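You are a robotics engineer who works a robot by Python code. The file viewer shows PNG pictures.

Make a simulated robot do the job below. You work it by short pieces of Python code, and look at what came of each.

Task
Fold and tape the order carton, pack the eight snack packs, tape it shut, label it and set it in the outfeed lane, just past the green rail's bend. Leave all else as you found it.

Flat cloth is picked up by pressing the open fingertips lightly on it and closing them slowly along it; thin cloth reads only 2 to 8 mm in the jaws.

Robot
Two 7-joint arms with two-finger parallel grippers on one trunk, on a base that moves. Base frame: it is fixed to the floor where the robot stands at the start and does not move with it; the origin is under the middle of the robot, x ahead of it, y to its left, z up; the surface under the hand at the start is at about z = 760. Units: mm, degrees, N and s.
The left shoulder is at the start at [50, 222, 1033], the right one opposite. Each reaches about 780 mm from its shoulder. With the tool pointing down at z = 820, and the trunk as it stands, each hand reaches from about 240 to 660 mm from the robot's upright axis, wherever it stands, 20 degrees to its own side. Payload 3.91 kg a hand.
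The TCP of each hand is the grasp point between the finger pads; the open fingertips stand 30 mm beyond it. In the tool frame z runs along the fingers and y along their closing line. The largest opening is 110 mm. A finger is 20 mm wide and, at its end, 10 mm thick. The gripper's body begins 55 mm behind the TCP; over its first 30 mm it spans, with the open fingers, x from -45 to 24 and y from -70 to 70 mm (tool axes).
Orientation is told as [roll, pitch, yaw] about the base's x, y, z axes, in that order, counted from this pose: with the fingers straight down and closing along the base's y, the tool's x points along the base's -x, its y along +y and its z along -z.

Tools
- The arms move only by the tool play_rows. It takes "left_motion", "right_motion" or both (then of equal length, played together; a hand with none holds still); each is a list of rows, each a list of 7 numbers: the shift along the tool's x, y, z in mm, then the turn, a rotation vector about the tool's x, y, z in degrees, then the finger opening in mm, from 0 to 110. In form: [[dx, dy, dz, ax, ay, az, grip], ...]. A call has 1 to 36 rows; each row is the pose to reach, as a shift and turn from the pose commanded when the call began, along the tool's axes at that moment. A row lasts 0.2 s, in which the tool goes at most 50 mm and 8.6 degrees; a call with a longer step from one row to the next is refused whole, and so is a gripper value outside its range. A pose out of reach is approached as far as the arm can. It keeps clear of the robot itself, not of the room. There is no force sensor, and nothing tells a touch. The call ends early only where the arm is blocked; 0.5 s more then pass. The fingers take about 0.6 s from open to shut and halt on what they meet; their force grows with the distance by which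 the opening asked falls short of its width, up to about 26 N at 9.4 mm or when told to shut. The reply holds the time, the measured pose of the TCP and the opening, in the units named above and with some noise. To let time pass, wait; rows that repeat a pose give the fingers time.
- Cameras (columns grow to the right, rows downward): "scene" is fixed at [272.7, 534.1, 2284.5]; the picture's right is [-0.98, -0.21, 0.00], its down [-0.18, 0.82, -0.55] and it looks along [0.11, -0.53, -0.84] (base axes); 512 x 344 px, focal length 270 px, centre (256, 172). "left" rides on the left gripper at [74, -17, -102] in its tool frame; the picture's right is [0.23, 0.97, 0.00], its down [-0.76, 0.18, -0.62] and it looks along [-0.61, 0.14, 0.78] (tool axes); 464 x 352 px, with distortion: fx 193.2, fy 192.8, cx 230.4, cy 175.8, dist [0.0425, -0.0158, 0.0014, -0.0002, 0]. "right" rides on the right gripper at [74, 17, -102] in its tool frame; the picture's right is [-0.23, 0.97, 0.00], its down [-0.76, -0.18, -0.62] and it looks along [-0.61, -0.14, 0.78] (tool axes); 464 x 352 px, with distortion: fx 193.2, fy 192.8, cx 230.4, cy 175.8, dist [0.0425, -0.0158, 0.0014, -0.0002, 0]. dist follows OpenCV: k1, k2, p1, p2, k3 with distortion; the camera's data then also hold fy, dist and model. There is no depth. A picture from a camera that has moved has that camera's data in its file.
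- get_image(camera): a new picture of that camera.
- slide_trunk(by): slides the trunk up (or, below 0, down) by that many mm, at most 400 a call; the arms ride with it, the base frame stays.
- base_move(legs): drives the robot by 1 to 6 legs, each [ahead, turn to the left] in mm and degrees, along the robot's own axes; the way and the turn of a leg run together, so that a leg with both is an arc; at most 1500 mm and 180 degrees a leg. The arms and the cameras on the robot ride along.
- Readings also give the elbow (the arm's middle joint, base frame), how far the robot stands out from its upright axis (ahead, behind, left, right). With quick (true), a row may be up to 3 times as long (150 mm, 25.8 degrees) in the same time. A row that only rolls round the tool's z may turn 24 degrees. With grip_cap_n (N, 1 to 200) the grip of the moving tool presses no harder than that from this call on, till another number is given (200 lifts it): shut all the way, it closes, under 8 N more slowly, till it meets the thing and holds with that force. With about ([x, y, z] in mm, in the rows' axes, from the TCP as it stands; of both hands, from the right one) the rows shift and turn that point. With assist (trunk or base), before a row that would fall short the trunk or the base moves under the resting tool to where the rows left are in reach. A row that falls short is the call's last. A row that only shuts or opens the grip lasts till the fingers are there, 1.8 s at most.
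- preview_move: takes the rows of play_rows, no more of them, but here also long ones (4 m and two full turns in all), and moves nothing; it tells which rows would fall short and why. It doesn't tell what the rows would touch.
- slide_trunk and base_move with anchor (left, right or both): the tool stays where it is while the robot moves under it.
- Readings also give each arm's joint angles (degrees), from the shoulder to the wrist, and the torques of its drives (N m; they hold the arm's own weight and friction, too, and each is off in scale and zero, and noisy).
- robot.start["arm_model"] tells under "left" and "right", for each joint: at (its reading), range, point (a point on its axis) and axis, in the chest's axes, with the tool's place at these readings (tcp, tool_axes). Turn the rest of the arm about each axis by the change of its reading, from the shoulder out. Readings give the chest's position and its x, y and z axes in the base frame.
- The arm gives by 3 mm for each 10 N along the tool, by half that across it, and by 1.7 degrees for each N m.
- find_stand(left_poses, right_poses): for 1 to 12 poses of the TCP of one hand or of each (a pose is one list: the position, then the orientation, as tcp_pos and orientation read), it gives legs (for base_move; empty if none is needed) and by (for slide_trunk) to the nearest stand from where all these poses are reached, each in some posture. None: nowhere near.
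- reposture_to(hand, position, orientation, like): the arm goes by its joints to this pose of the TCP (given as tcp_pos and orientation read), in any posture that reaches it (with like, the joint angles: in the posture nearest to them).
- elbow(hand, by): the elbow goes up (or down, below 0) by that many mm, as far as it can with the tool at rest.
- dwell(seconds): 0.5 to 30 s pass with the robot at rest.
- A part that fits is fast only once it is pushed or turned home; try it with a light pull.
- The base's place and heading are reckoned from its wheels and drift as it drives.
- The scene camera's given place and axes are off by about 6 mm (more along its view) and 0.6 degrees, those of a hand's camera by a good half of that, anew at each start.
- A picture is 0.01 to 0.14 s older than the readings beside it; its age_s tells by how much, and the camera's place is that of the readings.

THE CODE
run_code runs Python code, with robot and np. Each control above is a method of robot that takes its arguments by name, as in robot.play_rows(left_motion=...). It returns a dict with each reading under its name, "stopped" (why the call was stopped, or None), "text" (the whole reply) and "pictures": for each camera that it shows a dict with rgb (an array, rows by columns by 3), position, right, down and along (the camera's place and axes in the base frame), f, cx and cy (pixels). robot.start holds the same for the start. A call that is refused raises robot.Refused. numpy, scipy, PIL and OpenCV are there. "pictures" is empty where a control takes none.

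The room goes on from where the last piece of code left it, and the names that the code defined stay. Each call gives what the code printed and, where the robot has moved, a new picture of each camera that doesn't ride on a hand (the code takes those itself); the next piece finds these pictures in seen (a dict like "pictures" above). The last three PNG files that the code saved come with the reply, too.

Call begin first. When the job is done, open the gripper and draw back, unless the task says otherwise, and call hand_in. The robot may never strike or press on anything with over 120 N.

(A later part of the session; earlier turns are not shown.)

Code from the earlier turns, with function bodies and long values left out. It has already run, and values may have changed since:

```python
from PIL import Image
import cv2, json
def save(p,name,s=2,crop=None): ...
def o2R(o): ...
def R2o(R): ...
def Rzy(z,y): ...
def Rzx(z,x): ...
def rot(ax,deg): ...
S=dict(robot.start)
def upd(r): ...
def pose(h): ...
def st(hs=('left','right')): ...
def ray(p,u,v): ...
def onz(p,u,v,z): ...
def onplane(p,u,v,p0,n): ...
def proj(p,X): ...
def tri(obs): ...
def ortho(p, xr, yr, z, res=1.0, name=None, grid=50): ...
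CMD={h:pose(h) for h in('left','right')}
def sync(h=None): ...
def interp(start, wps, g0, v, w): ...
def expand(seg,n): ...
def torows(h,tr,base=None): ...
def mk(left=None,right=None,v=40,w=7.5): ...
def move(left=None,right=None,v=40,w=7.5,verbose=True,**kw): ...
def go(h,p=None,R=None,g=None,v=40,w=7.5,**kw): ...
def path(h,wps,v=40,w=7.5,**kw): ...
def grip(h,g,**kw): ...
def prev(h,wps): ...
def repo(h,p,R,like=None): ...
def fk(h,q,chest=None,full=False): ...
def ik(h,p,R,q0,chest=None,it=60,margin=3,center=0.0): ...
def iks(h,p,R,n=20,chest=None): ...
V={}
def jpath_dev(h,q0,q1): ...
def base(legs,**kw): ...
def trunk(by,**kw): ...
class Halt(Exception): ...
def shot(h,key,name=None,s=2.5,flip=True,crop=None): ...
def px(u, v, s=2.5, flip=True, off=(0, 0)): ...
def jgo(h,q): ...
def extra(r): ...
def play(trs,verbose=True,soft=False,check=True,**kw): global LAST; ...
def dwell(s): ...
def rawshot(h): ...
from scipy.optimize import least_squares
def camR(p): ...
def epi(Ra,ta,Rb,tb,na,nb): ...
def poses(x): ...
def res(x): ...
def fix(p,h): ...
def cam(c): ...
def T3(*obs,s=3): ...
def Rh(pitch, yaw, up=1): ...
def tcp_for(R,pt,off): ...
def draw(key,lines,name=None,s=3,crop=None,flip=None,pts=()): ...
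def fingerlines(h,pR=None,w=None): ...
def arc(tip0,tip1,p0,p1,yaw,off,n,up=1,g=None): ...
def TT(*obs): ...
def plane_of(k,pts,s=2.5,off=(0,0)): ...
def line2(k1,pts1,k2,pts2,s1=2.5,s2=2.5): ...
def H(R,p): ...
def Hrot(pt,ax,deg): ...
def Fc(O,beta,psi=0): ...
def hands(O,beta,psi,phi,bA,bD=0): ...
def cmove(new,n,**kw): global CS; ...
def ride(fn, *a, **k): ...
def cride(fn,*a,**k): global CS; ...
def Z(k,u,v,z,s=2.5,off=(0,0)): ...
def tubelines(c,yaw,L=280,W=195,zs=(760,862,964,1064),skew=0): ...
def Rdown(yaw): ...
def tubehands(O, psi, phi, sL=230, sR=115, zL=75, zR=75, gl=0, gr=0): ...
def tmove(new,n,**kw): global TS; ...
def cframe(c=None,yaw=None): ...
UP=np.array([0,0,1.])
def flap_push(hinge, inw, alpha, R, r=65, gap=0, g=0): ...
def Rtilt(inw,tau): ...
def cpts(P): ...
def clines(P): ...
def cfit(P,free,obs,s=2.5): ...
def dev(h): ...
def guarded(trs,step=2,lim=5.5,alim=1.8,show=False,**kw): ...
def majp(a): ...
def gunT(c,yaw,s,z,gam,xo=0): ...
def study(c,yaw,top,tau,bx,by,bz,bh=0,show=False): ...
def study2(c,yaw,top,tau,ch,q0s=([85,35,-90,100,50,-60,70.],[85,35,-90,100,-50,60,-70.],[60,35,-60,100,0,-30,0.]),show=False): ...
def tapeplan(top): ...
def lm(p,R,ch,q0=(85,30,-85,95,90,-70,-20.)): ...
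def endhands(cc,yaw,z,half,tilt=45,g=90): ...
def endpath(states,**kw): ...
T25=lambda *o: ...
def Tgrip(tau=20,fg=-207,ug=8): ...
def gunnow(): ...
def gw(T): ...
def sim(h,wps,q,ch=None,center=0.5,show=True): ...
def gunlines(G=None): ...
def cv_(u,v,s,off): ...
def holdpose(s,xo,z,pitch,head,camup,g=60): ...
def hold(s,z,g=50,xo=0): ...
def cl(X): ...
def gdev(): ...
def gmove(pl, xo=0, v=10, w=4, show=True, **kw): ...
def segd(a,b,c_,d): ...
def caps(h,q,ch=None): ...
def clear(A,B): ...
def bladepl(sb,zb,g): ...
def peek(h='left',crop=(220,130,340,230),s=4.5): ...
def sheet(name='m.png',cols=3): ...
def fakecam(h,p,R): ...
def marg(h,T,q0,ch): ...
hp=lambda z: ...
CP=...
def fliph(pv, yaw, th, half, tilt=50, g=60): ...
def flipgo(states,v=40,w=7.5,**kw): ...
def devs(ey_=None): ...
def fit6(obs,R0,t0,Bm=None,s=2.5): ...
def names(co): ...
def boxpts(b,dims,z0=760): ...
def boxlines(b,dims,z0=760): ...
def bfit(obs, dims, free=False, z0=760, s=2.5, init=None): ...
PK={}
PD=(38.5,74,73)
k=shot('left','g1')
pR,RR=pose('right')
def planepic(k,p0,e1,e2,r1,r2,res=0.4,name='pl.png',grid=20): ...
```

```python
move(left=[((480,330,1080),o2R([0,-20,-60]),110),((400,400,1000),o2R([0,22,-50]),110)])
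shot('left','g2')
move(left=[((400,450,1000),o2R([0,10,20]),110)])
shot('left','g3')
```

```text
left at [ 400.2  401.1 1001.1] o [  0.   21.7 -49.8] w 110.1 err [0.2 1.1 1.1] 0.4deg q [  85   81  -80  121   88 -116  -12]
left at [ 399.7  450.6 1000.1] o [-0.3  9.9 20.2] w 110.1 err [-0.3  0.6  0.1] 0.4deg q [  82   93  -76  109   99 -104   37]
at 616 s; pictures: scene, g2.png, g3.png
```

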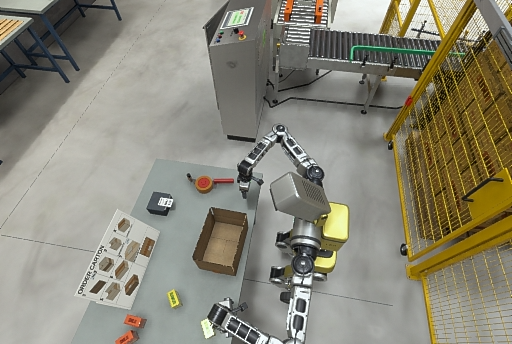

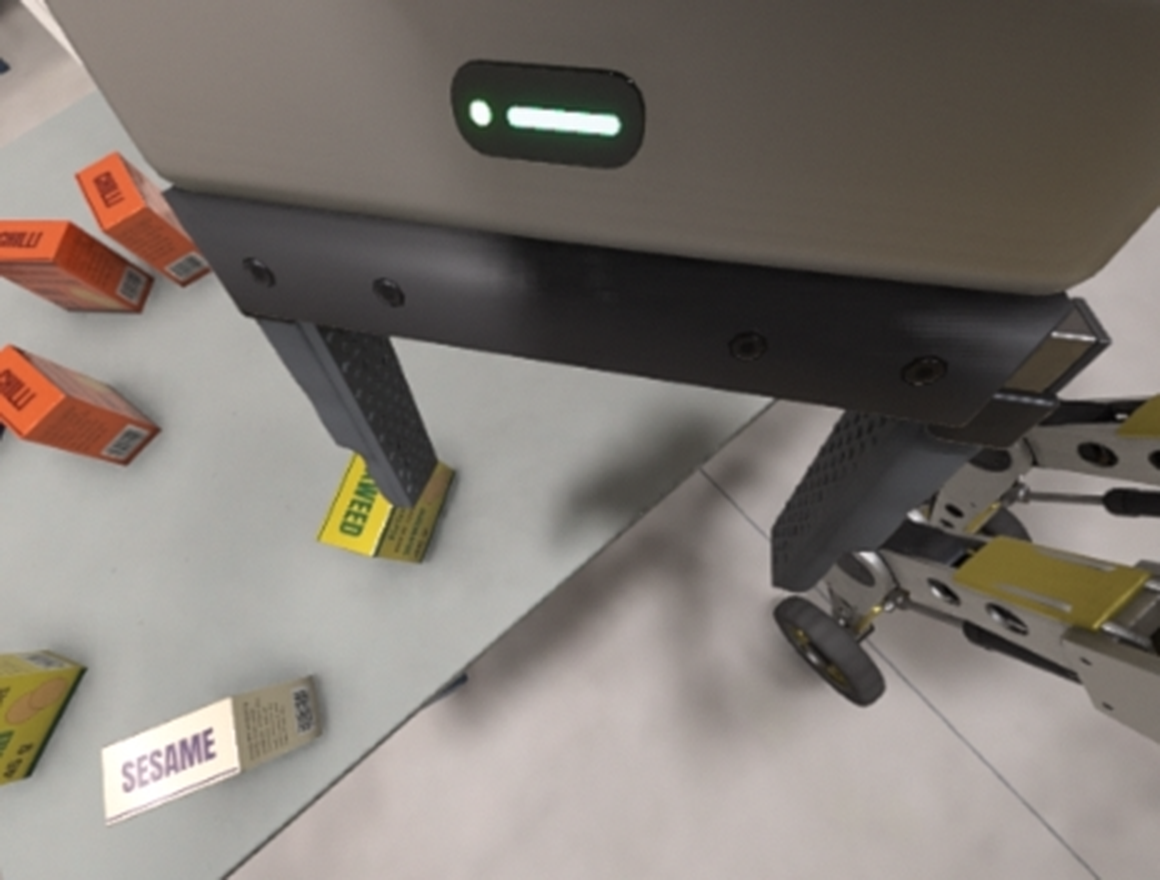

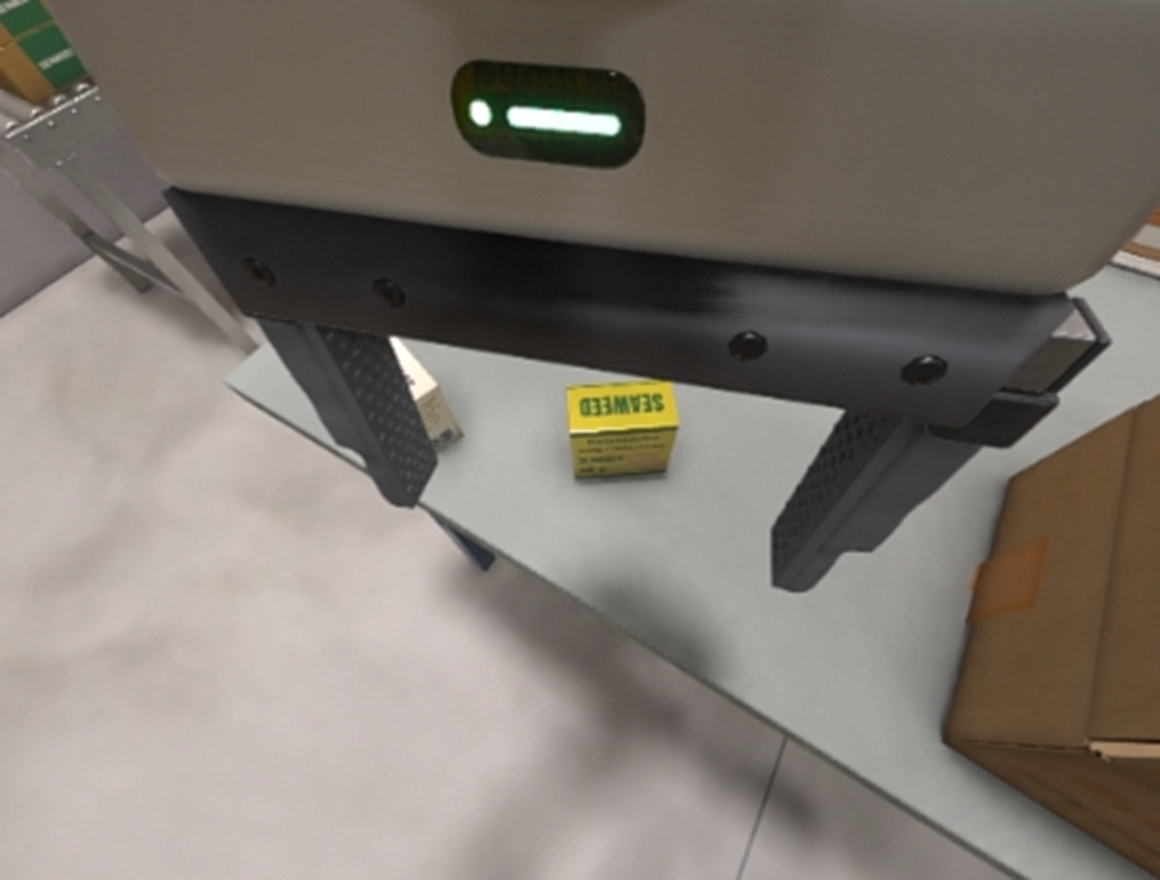

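```python
PK['E']=bfit([('g2','t',118,153),('g2','t',78,175),('g2','b',181,287),('k1','b',610,440),('k1','b',643,453)],PD)
PK['F']=bfit([('g2','t',73,222),('g2','t',45,253),('g2','b',153,278),('g2','b',140,312),('k1','b',574,417),('k1','b',609,409)],PD)
PK['G']=bfit([('g2','t',12,345),('g2','t',42,378),('g2','t',10,432),('g2','b',160,429),('g2','b',127,464),('k1','t',447,366),('k1','t',489,373),('k1','t',459,425),('k1','b',499,429),('k1','b',467,489)],PD)
print(Z('k1',421,382,760),Z('k1',487,362,760))
for k_ in 'ABCD': PK[k_]=PK[k_][:3]
# upright carton model
def upts(P):
    R=rot([0,0,1],P['yaw']);ex_,ey_=R[:,0],R[:,1];ex_=ex_+ey_*np.tan(np.radians(P['skew']));c_=np.array([P['cx'],P['cy'],0]);o={}
    return o
UPm=dict(CP,cx=553,cy=99,yaw=-1,skew=2,zc=864,H=100,al=0,ar=0,af=0,an=0)
UPm=cfit(UPm,['cx','cy','yaw','skew','zc','al','ar','af','an'],[('a1','mh_fl',381,710),('a1','mh_nl',788,767),('a1','low_fl',404,864),('a1','maj_fl',359,535),('a1','maj_nl',797,547),('a1','min_fl',361,546),('a1','min_nl',793,570),('a1','min_fr',541,418),('a1','min_nr',731,418),('a2','mh_nr',373,785),('a2','mh_fr',802,722),('a2','maj_nr',360,559),('a2','min_nr',371,573),('a2','min_fr',824,546),('a2','min_nl',449,414),('a2','min_fl',642,415),('g3','low_nl',945,740),('g3','low_fl',1010,482),('g3','mh_nl',1093,747)])
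```

```text
[874.  550.   87.7] res [0.7 0.9 0.9 2.3 0.6]
[882.8 626.9 -47. ] res [0.4 3.2 0.7 0.9 2.  1.4]
[750.1 675.3 -72.2] res [2.8 7.7 3.1 1.6 2.4 2.9 2.3 2.  2.8 2.8]
[786.9 774.5 760. ] [849.7 737.5 760. ]
{'cx': 553.7, 'cy': 99.5, 'yaw': -1.5, 'skew': 2.1, 'zc': 864.3, 'al': -1.5, 'ar': -0.1, 'af': -0.7, 'an': 0.3} res [3.  2.5 1.3 0.6 5.7 0.5 1.4 0.1 2.8 3.  2.9 3.7 0.9 0.6 0.5 1.8 2.1 3.  3.6]
at 616 s; pictures: none, as the robot has not moved
```

```python
PK['H']=np.array([828,772,60.])
import time
def chest_at(x,y,hd,z): 
    R=rot([0,0,1],hd);return (np.array([x,y,z])+R@np.array([3.,0,0]),R)
def pickpose(b,sg,tau,dz=0):
    inw=sg*rot([0,0,1],b[2])[:,0];R=Rtilt(inw,tau);return (np.array([b[0],b[1],827.+dz]),R)
def placepose(cc,yaw,s_,xo,tau,dz=0):
    c_,ex_,ey_=cframe(cc,yaw);return (c_+ey_*s_+ex_*xo+UP*(833+dz),Rtilt(np.sign(xo)*ex_,tau))
qn=np.array([60,55,-45,85,85,-85,0.])
def bestm(h,T,ch):
    out=[]
    for q7 in (0,90,-90):
        q0=qn.copy();q0[6]=q7;m,q=marg(h,T,q0,ch);out.append((m,q))
        if m>8: break
    return max(out,key=lambda o:o[0])
t0=time.time()
for stand in [(100,450,-30,1150),(100,500,-40,1150),(130,500,-25,1150),(130,450,-40,1150),(130,550,-40,1150)]:
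    ch=chest_at(*stand);print(stand)
    print('  pick',{k_:[int(bestm('left',pickpose(PK[k_],sg,8 if k_ in 'ABCD' else 25),ch)[0]) for sg in (1,-1)] for k_ in PK})
    for cc_ in ((553,100),(553,230)):
        print('  place',cc_,[[int(bestm('left',placepose(cc_,0,s_,xo,25 if abs(xo)>50 else 6,dz),ch)[0]) for dz in (0,215)] for s_ in (-55,55) for xo in (70,23,-23,-70)])
    print(time.time()-t0)
```

```text
(100, 450, -30, 1150)
  pick {'A': [23, 28], 'B': [18, 23], 'C': [-8, 9], 'D': [31, 40], 'E': [-60, -54], 'F': [-10, -110], 'G': [51, 12], 'H': [40, -85]}
  place (553, 100) [[-65, -53], [-63, -55], [-63, -53], [-65, -54], [14, 13], [14, 9], [16, 9], [13, 5]]
  place (553, 230) [[20, 11], [20, 10], [22, 8], [19, 5], [22, 8], [20, 6], [24, 6], [20, 6]]
1.2338900566101074
(100, 500, -40, 1150)
  pick {'A': [22, 29], 'B': [15, 19], 'C': [-30, 3], 'D': [23, 31], 'E': [-41, -29], 'F': [35, -93], 'G': [44, 12], 'H': [40, -61]}
  place (553, 100) [[-93, -73], [-62, -55], [-80, -65], [-84, -66], [19, 12], [19, 8], [21, 9], [17, 6]]
  place (553, 230) [[25, 9], [25, 9], [27, 8], [23, 6], [20, 6], [19, 6], [24, 6], [22, 6]]
2.233485460281372
(130, 500, -25, 1150)
  pick {'A': [22, 29], 'B': [9, 26], 'C': [-25, 5], 'D': [22, 33], 'E': [-63, -40], 'F': [27, -102], 'G': [51, 11], 'H': [33, -51]}
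  place (553, 100) [[-137, -122], [-121, -122], [-122, -120], [-122, -106], [-36, -26], [-31, -24], [-33, -25], [-35, -24]]
  place (553, 230) [[-12, 3], [-12, -7], [-11, -6], [-17, -8], [23, 11], [21, 8], [25, 7], [22, 6]]
4.080515146255493
(130, 450, -40, 1150)
  pick {'A': [22, 31], 'B': [5, 10], 'C': [-33, -7], 'D': [24, 26], 'E': [7, 15], 'F': [49, -62], 'G': [28, 18], 'H': [47, -53]}
  place (553, 100) [[-15, -4], [-16, -10], [-14, -14], [-35, -18], [22, 8], [21, 7], [26, 7], [24, 7]]
  place (553, 230) [[20, 7], [20, 6], [25, 6], [24, 7], [16, 5], [17, 6], [24, 6], [23, 8]]
5.1885762214660645
(130, 550, -40, 1150)
  pick {'A': [20, 29], 'B': [11, 19], 'C': [-53, -16], 'D': [13, 24], 'E': [-29, 12], 'F': [53, -71], 'G': [54, 12], 'H': [35, -10]}
  place (553, 100) [[-95, -82], [-93, -84], [-90, -84], [-116, -84], [-8, 6], [-8, 3], [-11, 3], [-24, -4]]
  place (553, 230) [[10, 14], [10, 10], [12, 10], [5, 7], [19, 6], [19, 6], [25, 6], [24, 7]]
6.6184868812561035
at 616 s; pictures: none, as the robot has not moved
```

```python
CC=np.array([UPm['cx'],UPm['cy']]);CY=UPm['yaw'];c,ex,ey=cframe()
def gpose(b,sg,tau,z0=760,dz=0,g=100):
    inw=sg*rot([0,0,1],b[2])[:,0];R=Rtilt(inw,tau);return (np.array([b[0],b[1],z0+51.+dz])-15*R[:,2],R,g)
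def slot(s_,xo):
    p=c+ey*s_+ex*xo;return np.array([p[0],p[1],CY])
for k_ in 'ABC':
    print(k_,[[int(bestm('left',gpose(PK[k_],sg,4,dz=dz),None)[0]) for dz in (0,100,220)] for sg in (1,-1)])
for s_ in (57,-57):
    for xo,sg,tau in ((70,1,25),(23,1,4),(-23,-1,4)):
        print(s_,xo,[[(int(m),int(q[6])) for m,q in [bestm('left',gpose(slot(s_,xo),sg,tau,767,dz),None)]] for dz in (0,215)])
move(left=[((480,330,1060),o2R([0,0,-10]),100),((540,110,1050),o2R([0,2,-10]),100)],right=[((430,-260,1020),o2R([0,-15,40]),100)])
shot('left','i1');draw('i1',clines(UPm),'i1.png',s=2.5)
p,R,g=gpose(PK['B'],1,4,dz=110)
path('left',[((500,330,1060),None,100),(p+[0,0,60],R,g),(p,R,g)])
shot('left','p1');draw('p1',boxlines(PK['B'],PD),'p1.png',s=2.5);
```

```text
A [[-23, -9, -12], [-47, -33, -37]]
B [[39, 26, 7], [28, 19, 8]]
C [[41, 29, 8], [33, 20, 3]]
57 70 [[(37, 52)], [(16, 54)]]
57 23 [[(25, 49)], [(7, 55)]]
57 -23 [[(23, -126)], [(6, -119)]]
-57 70 [[(32, 61)], [(14, 64)]]
-57 23 [[(23, 58)], [(9, 64)]]
-57 -23 [[(23, -116)], [(7, -109)]]
left at [ 541.7  109.2 1048.6] o [-0.2  2.4 -9.8] w 99.9 err [ 1.7 -0.8 -1.4] 0.5deg q [  95   30  -82   94   97 -102   56]
right at [ 430.6 -259.8 1019.8] o [ -0.1 -14.9  40.1] w 100.4 err [ 0.6  0.2 -0.2] 0.2deg q [ 98  82 -88 136  94 -82  15]
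left at [515.4 503.2 934.9] o [-0.2 -3.8 37.5] w 99.9 err [ 0.1  0.5 -1.1] 0.4deg q [ 76  80 -79  87  85 -84  45]
at 622 s; pictures: scene, i1.png, p1.png
```

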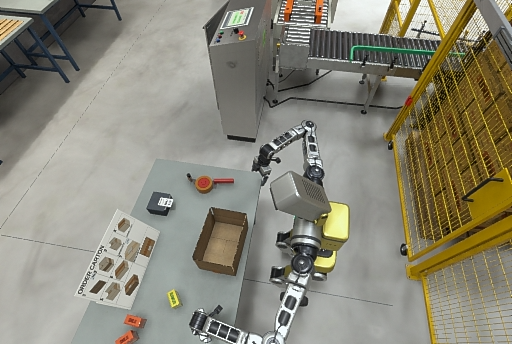

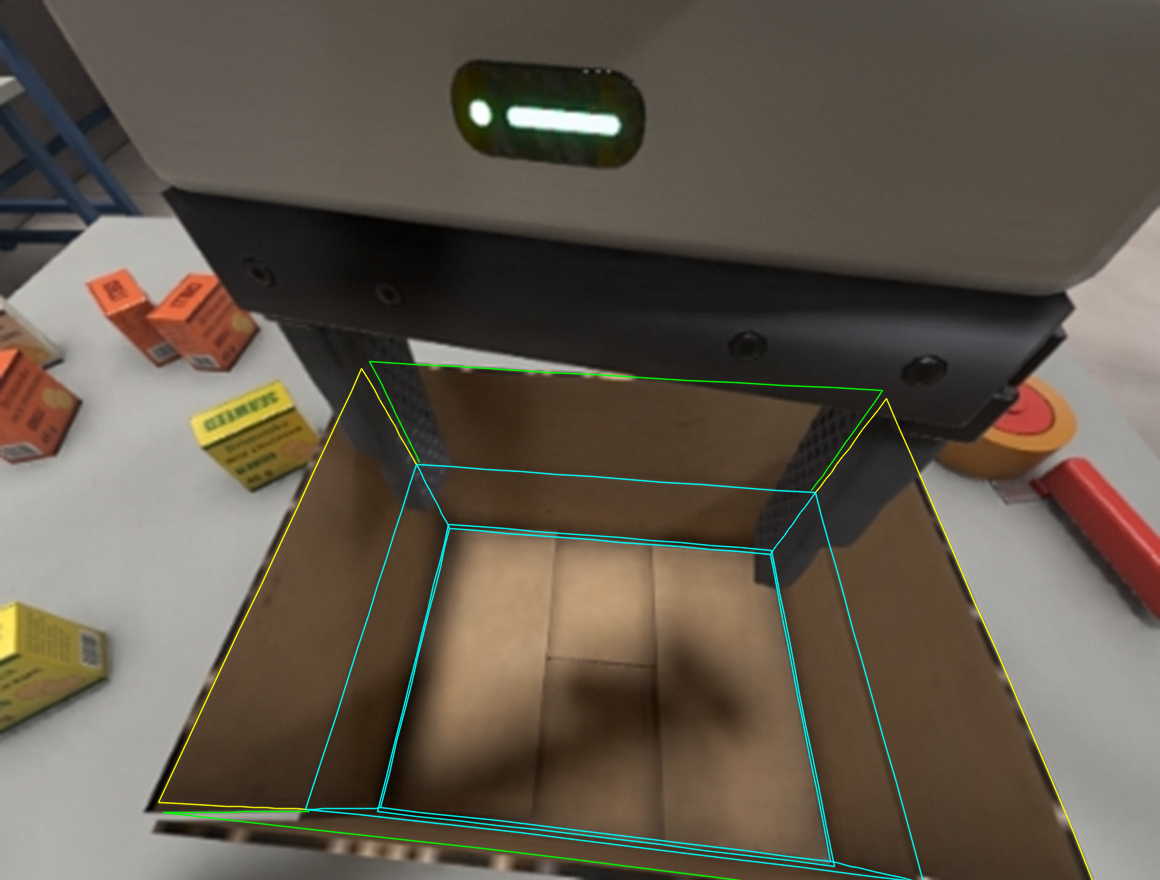

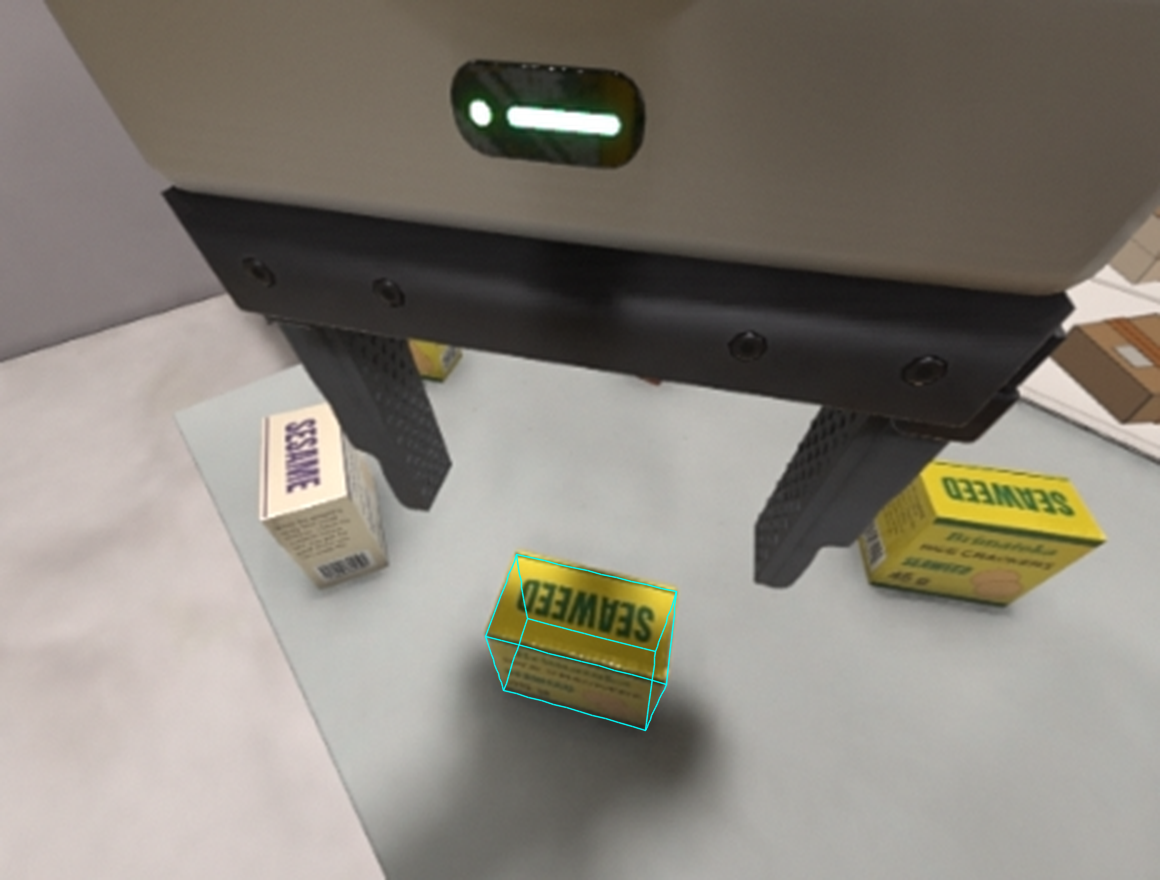

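```python
HELD={}
def pick(k_,sg,tau,h='left'):
    b=PK[k_];p,R,g=gpose(b,sg,tau)
    path(h,[(p+[0,0,60],R,100)],verbose=False);path(h,[(p,R,100)],v=20,verbose=False)
    play({h:[(p,R,g_) for g_ in (90,82,76,69,69,69)]},False);w_=S[h+'_width']
    path(h,[(p+[0,0,25],R,69)],v=12,verbose=False)
    t,q=boxpts(b,PD);HELD['pts']=(np.r_[t,q]-p)@R;HELD['sg']=sg;HELD['tau']=tau;print('width',w_,S[h+'_width'],dev(h))
def heldlines(h='left'):
    p,R=pose(h);X=HELD['pts']@R.T+p;t,q=X[:4],X[4:]
    return [(l,(255,0,255)) for l in [list(t)+[t[0]],list(q)+[q[0]]]+[[t[i],q[i]] for i in range(4)]]
PLACED=[]
def look(key,h='left',held=True):
    shot(h,key);L=clines(UPm)+(heldlines(h) if held else [])
    for b in PLACED: L+=[(l,(255,255,255)) for l in boxlines(slot(*b),PD,767)[:1]]
    draw(key,L,key+'.png',s=2.5)
PK['B']=bfit([('p1','t',516,551),('p1','t',678,589),('p1','t',668,682),('p1','t',485,636),('p1','b',503,688),('p1','b',646,729)],PD)
PK['C']=bfit([('p1','t',263,416),('p1','t',261,519),('p1','t',348,500),('p1','b',319,590),('p1','b',387,567),('k1','t',78,672),('k1','t',107,797),('k1','t',10,864),('k1','b',166,701),('k1','b',195,807),('k1','b',123,861)],PD)
pick('B',1,4);look('q1')
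p,R=CMD['left'];ph,Rh_,_=gpose(slot(-57,23),1,4,767,dz=222)
path('left',[([p[0],p[1]-30,1055],R,69),(ph,Rh_,69)])
look('q2')
```

```text
[516.8 503.6  37.3] res [0.8 0.5 0.5 0.5 0.4 0.4]
[452.9 665.1 -16.1] res [1.7 1.2 1.3 0.1 0.2 0.6 1.  0.4 0.8 1.1 0.1]
width 74.6 74.6 (array([ 0.7, -0.3, -0.6]), array([-0.3,  0.2,  0.2]))
left at [ 573.9   40.8 1056.3] o [-0.2 -4.  -1.6] w 74.6 err [-0.2 -1.2  1.3] 0.2deg q [  87   16  -70   84   82 -107   64]
at 631 s; pictures: scene, q1.png, q2.png
```

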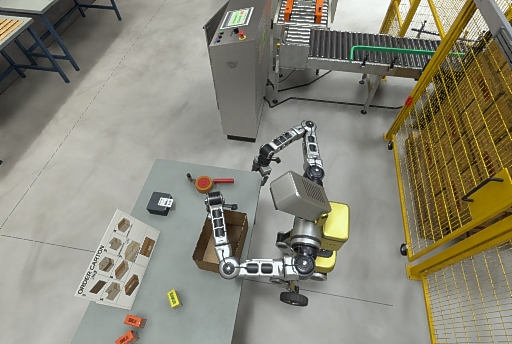

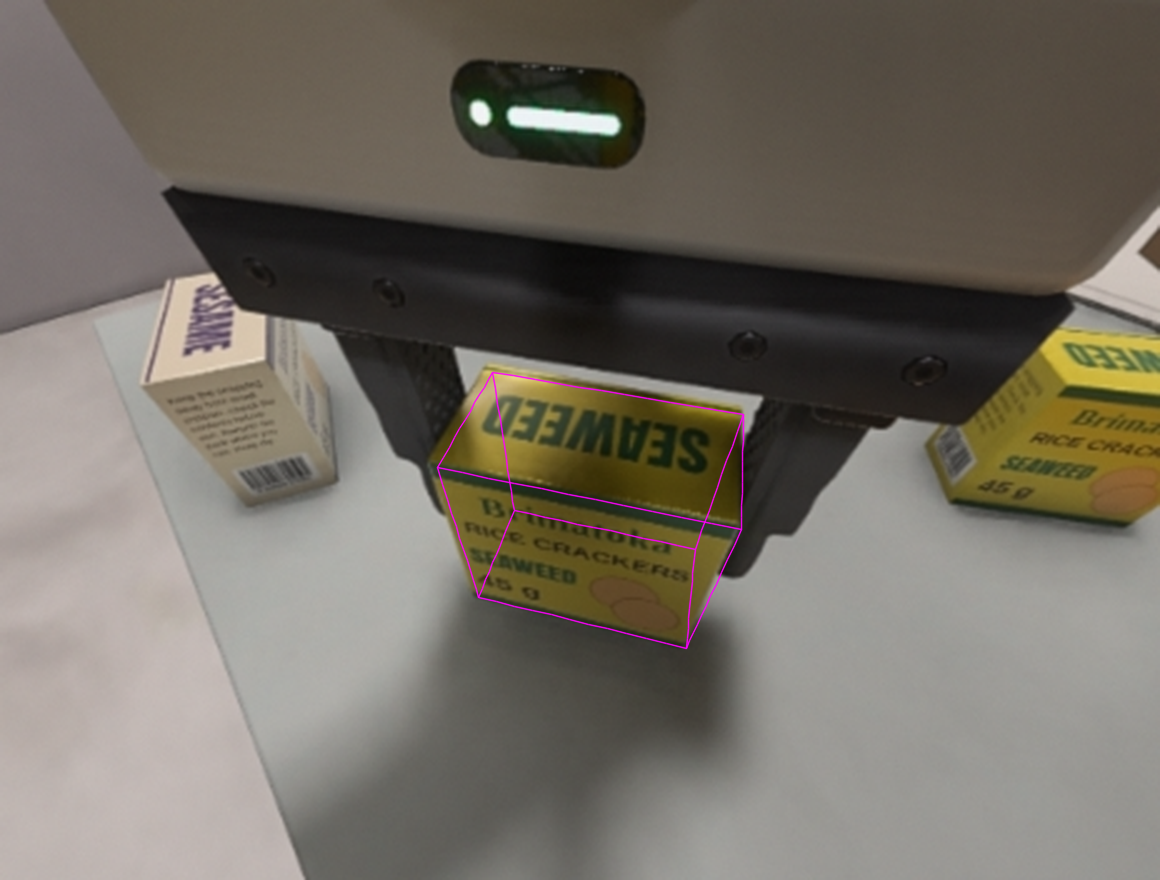

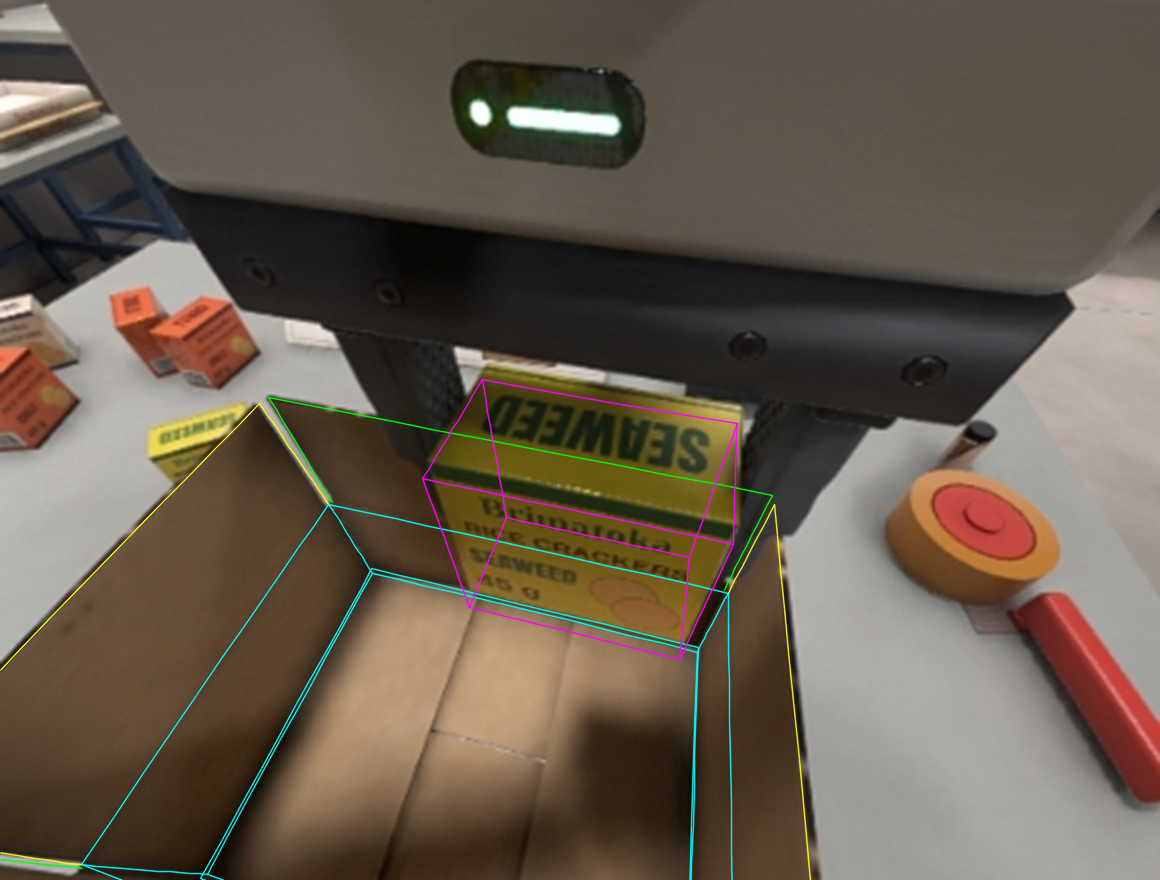

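```python
def place(s_,xo,h='left',zf=767.5,gopen=86):
    sg=int(np.sign(xo));tau=HELD['tau'];p,R,_=gpose(slot(s_,xo),sg,tau,zf)
    z0_=CMD[h][0][2]-p[2];zs=[z for z in np.r_[np.arange(z0_-25,30,-25),25,16,9,4,1,0]]
    for i in range(0,len(zs),2):
        play({h:[(p+[0,0,z],R,69) for z in zs[i:i+2]]},False);d,a_=dev(h)
        if np.linalg.norm(d)>4.5 or np.linalg.norm(a_)>1.2 or S[h+'_elbow'][2]<990: print('GUARD',zs[i],d,a_,S[h+'_elbow']);raise Halt()
    print('down',d.round(1),a_.round(1),'elbow',S[h+'_elbow'])
    play({h:[(p,R,g_) for g_ in (74,78,82,gopen,gopen)]},False);PLACED.append((s_,xo))
    path(h,[(p+[0,0,45],R,gopen)],v=15,verbose=False);look('r1',h,False)
    path(h,[(p+[0,0,200],R,gopen)],v=35,verbose=False)
place(-57,23);look('r2',held=False)
```

```text
down [1.2 0.2 1.1] [-0.2  0.  -0.1] elbow [420.4, 293.1, 1055.6]
at 639 s; pictures: scene, r1.png, r2.png
```

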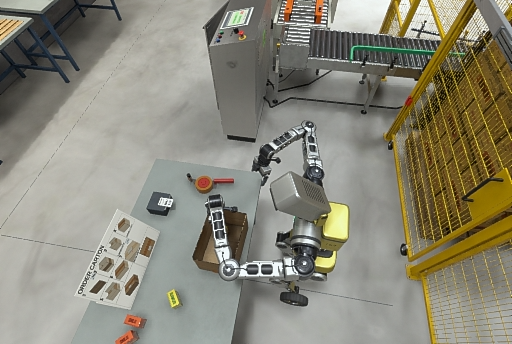

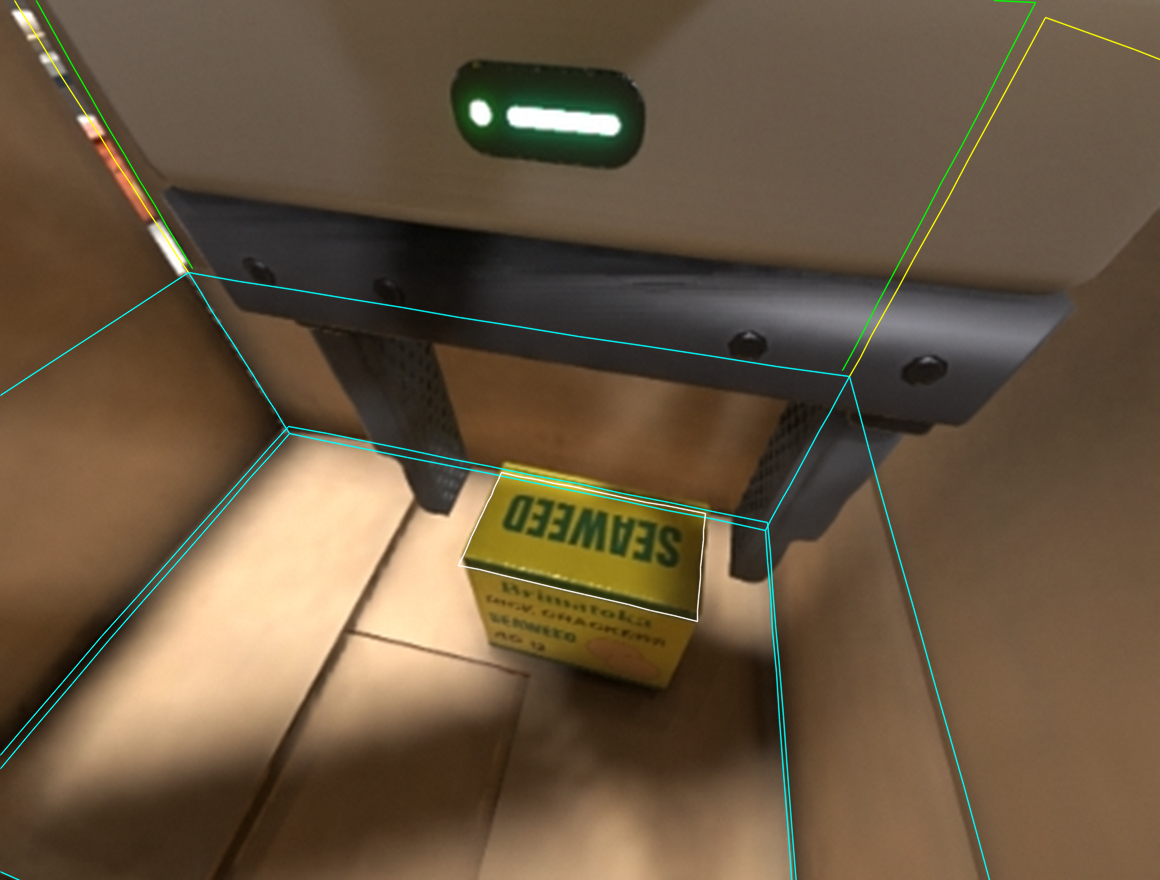

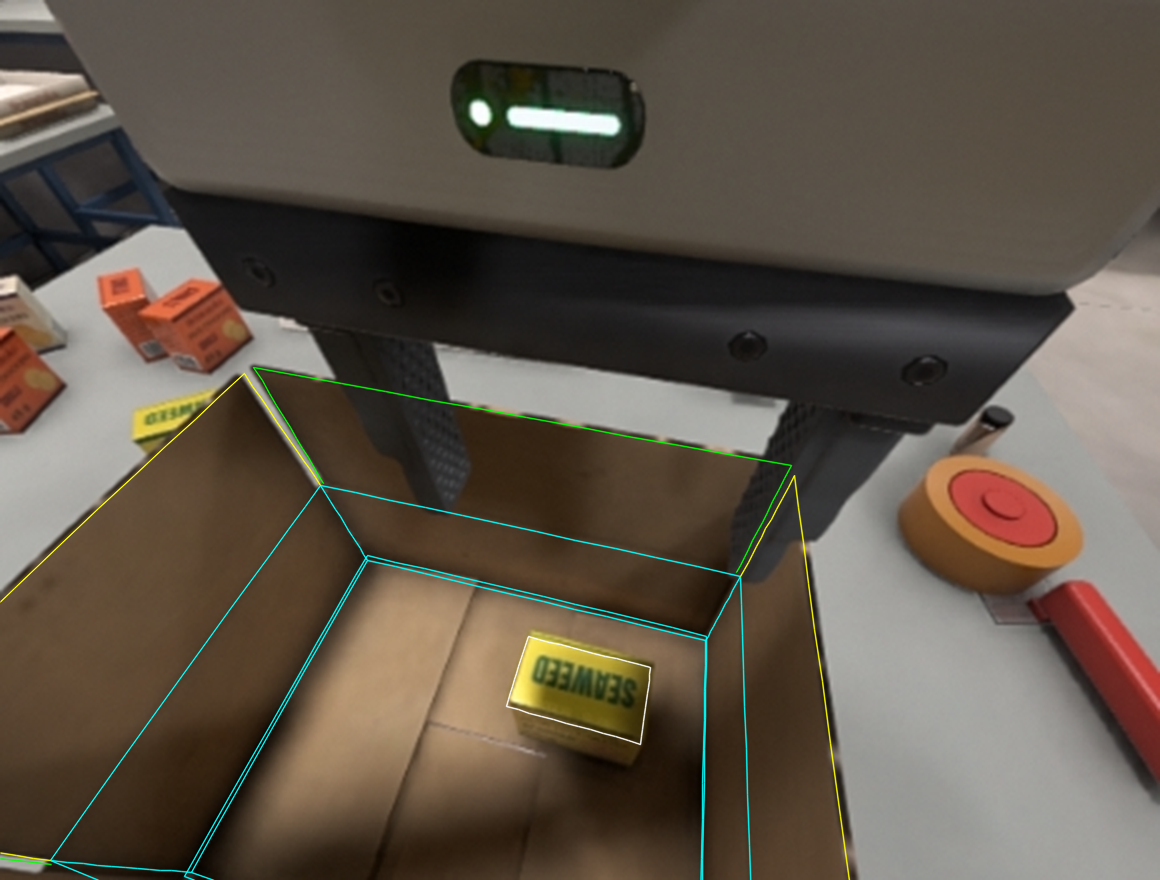

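```python
PD=(39.5,75,73)
def hover(k_,sg,tau,via=(),h='left',dz=110):
    p,R,g=gpose(PK[k_],sg,tau,dz=dz);p0_=CMD[h][0]
    path(h,[([p0_[0],p0_[1],max(p0_[2],1035)],None,100)]+list(via)+[([p[0],p[1],1010],R,g),(p,R,g)])
    shot(h,'p1');draw('p1',boxlines(PK[k_],PD),'p1.png',s=2.5)
hover('C',1,4,[((520,330,1035),None,100)])
```

```text
left at [452.  665.8 934.6] o [ -0.5  -3.9 -15.9] w 99.7 err [ 0.1  0.4 -1.4] 0.5deg q [ 60  83 -61  56  91 -85 -45]
at 644 s; pictures: scene, p1.png
```

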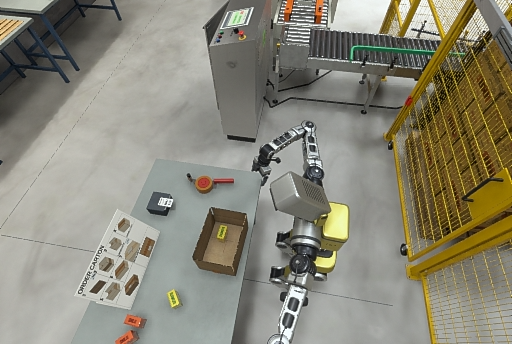

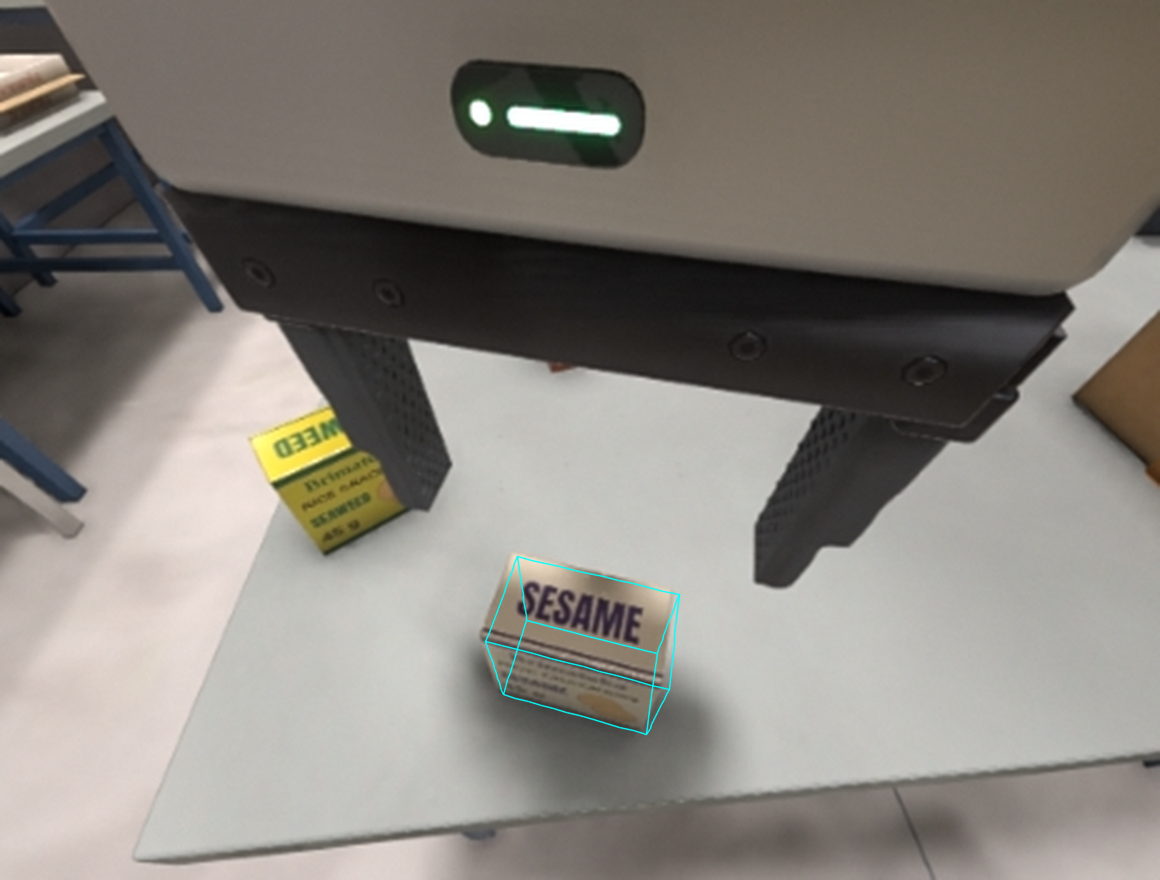

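```python
PK['C']=bfit([('p1','t',512,552),('p1','t',674,592),('p1','t',663,682),('p1','t',481,633),('p1','b',501,692),('p1','b',644,731)],PD)
pick('C',1,4);look('q1')
p,R=CMD['left'];ph,Rh_,_=gpose(slot(-57,-23.5),-1,4,767,dz=215)
path('left',[([p[0],p[1]-60,1045],R,69),((500,330,1048),o2R([0,-4,-90]),69),(ph,Rh_,69)])
look('q2')
```

```text
[455.  666.8 -16.3] res [0.7 0.8 0.7 1.1 1.  0.7]
width 74.8 74.8 (array([ 0.1,  0. , -2.2]), array([-0.4,  0.2,  0.4]))
left at [ 530.3   43.7 1048.3] o [  0.5  -4.1 178.3] w 74.8 err [0.6 0.6 0.3] 0.5deg q [  85   17  -68   90   89 -111 -109]
at 655 s; pictures: scene, q1.png, q2.png
```

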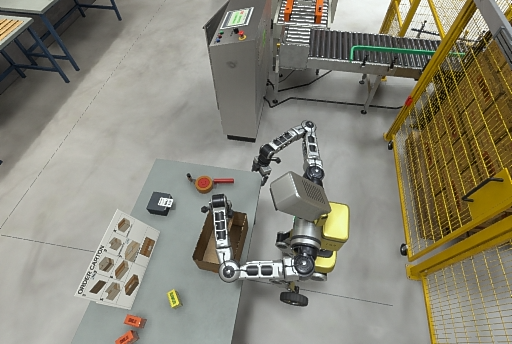

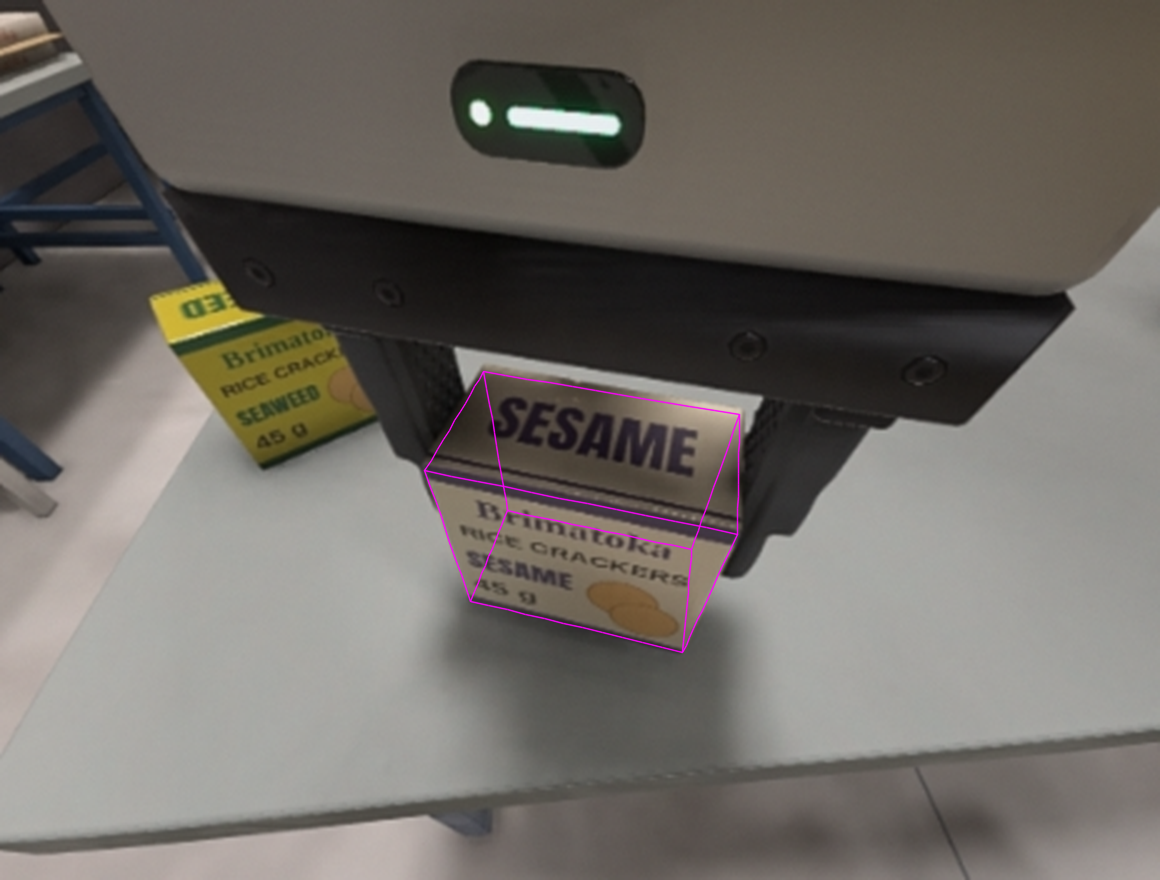

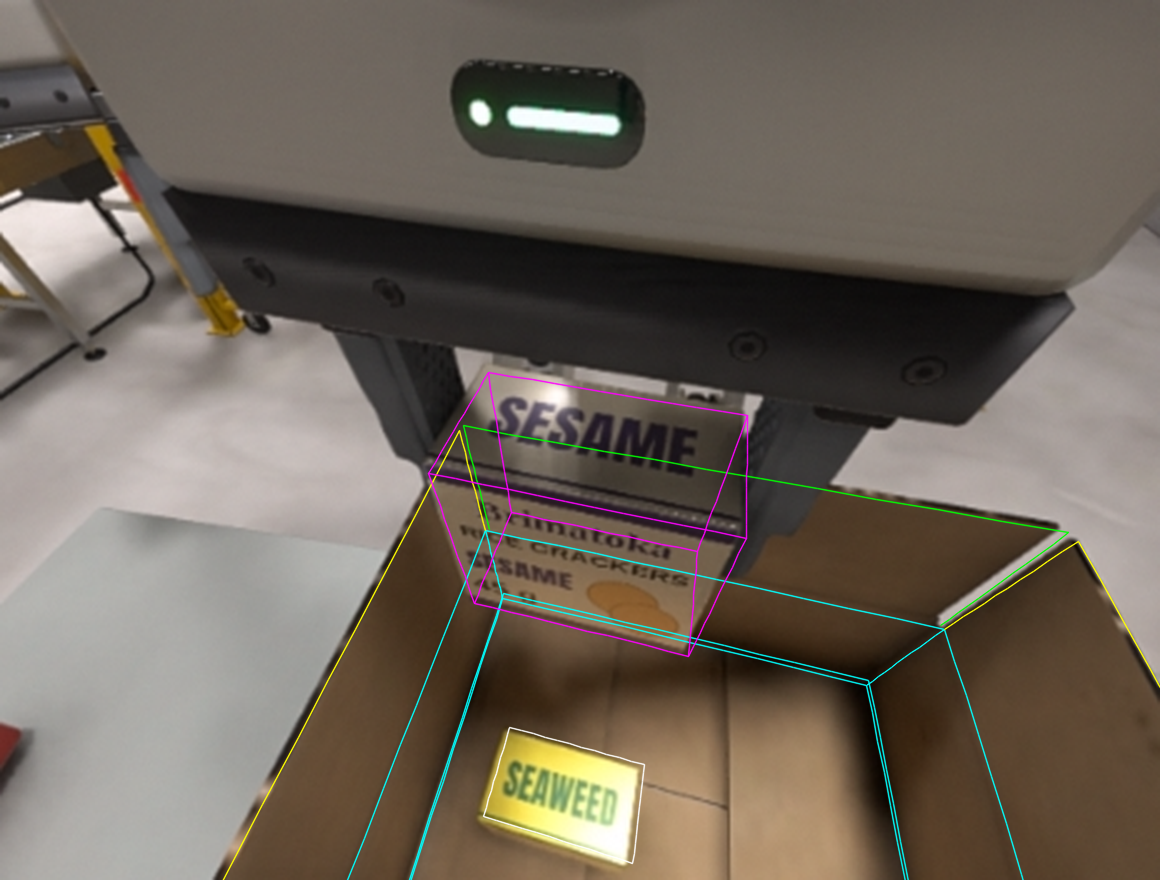

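```python
place(-57,-22);look('r2',held=False)
res_=[]
for sx in (120,140):
  for sy in (380,410,440):
    for hd in (-35,-42,-50):
        ch=chest_at(sx,sy,hd,1150)
        a_=[max(bestm('left',gpose(PK[k_],sg,4 if k_ in 'AD' else 25),ch)[0] for sg in (1,-1)) for k_ in 'ADEFGH']
        b_=[bestm('left',gpose(slot(s_,xo),np.sign(xo),25,767,dz),ch)[0] for s_ in (-57,) for xo in (70,-70) for dz in (0,215)]
        print(sx,sy,hd,np.round(a_),np.round(b_))
```

```text
down [ 0.6 -0.1  0.9] [-0.4  0.1  0. ] elbow [414.0, 300.3, 1048.2]
120 380 -35 [ 31.  28. -17.  27.  29.  48.] [13. 13.  9.  6.]
120 380 -42 [35. 23. 17. 36. 29. 55.] [26. 12. 24.  7.]
120 380 -50 [46. 15. 28. 16. 31. 50.] [22.  7. 25.  7.]
120 410 -35 [ 30.  31. -21.  34.  34.  45.] [ -6.   7. -32.  -6.]
120 410 -42 [33. 24.  8. 42. 25. 55.] [18. 12. 15.  7.]
120 410 -50 [42. 16. 26. 24. 27. 50.] [26. 10. 25.  7.]
120 440 -35 [ 30.  32. -26.  39.  41.  42.] [-29. -17. -38. -28.]
120 440 -42 [32. 25. -7. 46. 21. 51.] [ -6.  11. -19.  -5.]
120 440 -50 [38. 18. 25. 32. 23. 51.] [25. 10. 23.  7.]
140 380 -35 [31. 28. 17. 42. 25. 50.] [14. 11. 12.  7.]
140 380 -42 [37. 21. 24. 47. 28. 56.] [25. 10. 25.  8.]
140 380 -50 [46. 13. 28. 12. 28. 47.] [20.  6. 25.  8.]
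140 410 -35 [30. 29.  7. 47. 30. 47.] [  3.   9. -16.   3.]
140 410 -42 [34. 22. 25. 52. 25. 57.] [19. 10. 17.  8.]
140 410 -50 [43. 15. 35. 20. 23. 47.] [24.  8. 26.  8.]
140 440 -35 [30. 29.  8. 50. 37. 43.] [-24. -13. -32. -22.]
140 440 -42 [32. 23. 30. 56. 22. 54.] [  6.  13. -13.   8.]
140 440 -50 [40. 17. 39. 28. 20. 47.] [25. 11. 25.  8.]
at 664 s; pictures: scene, r1.png, r2.png
```

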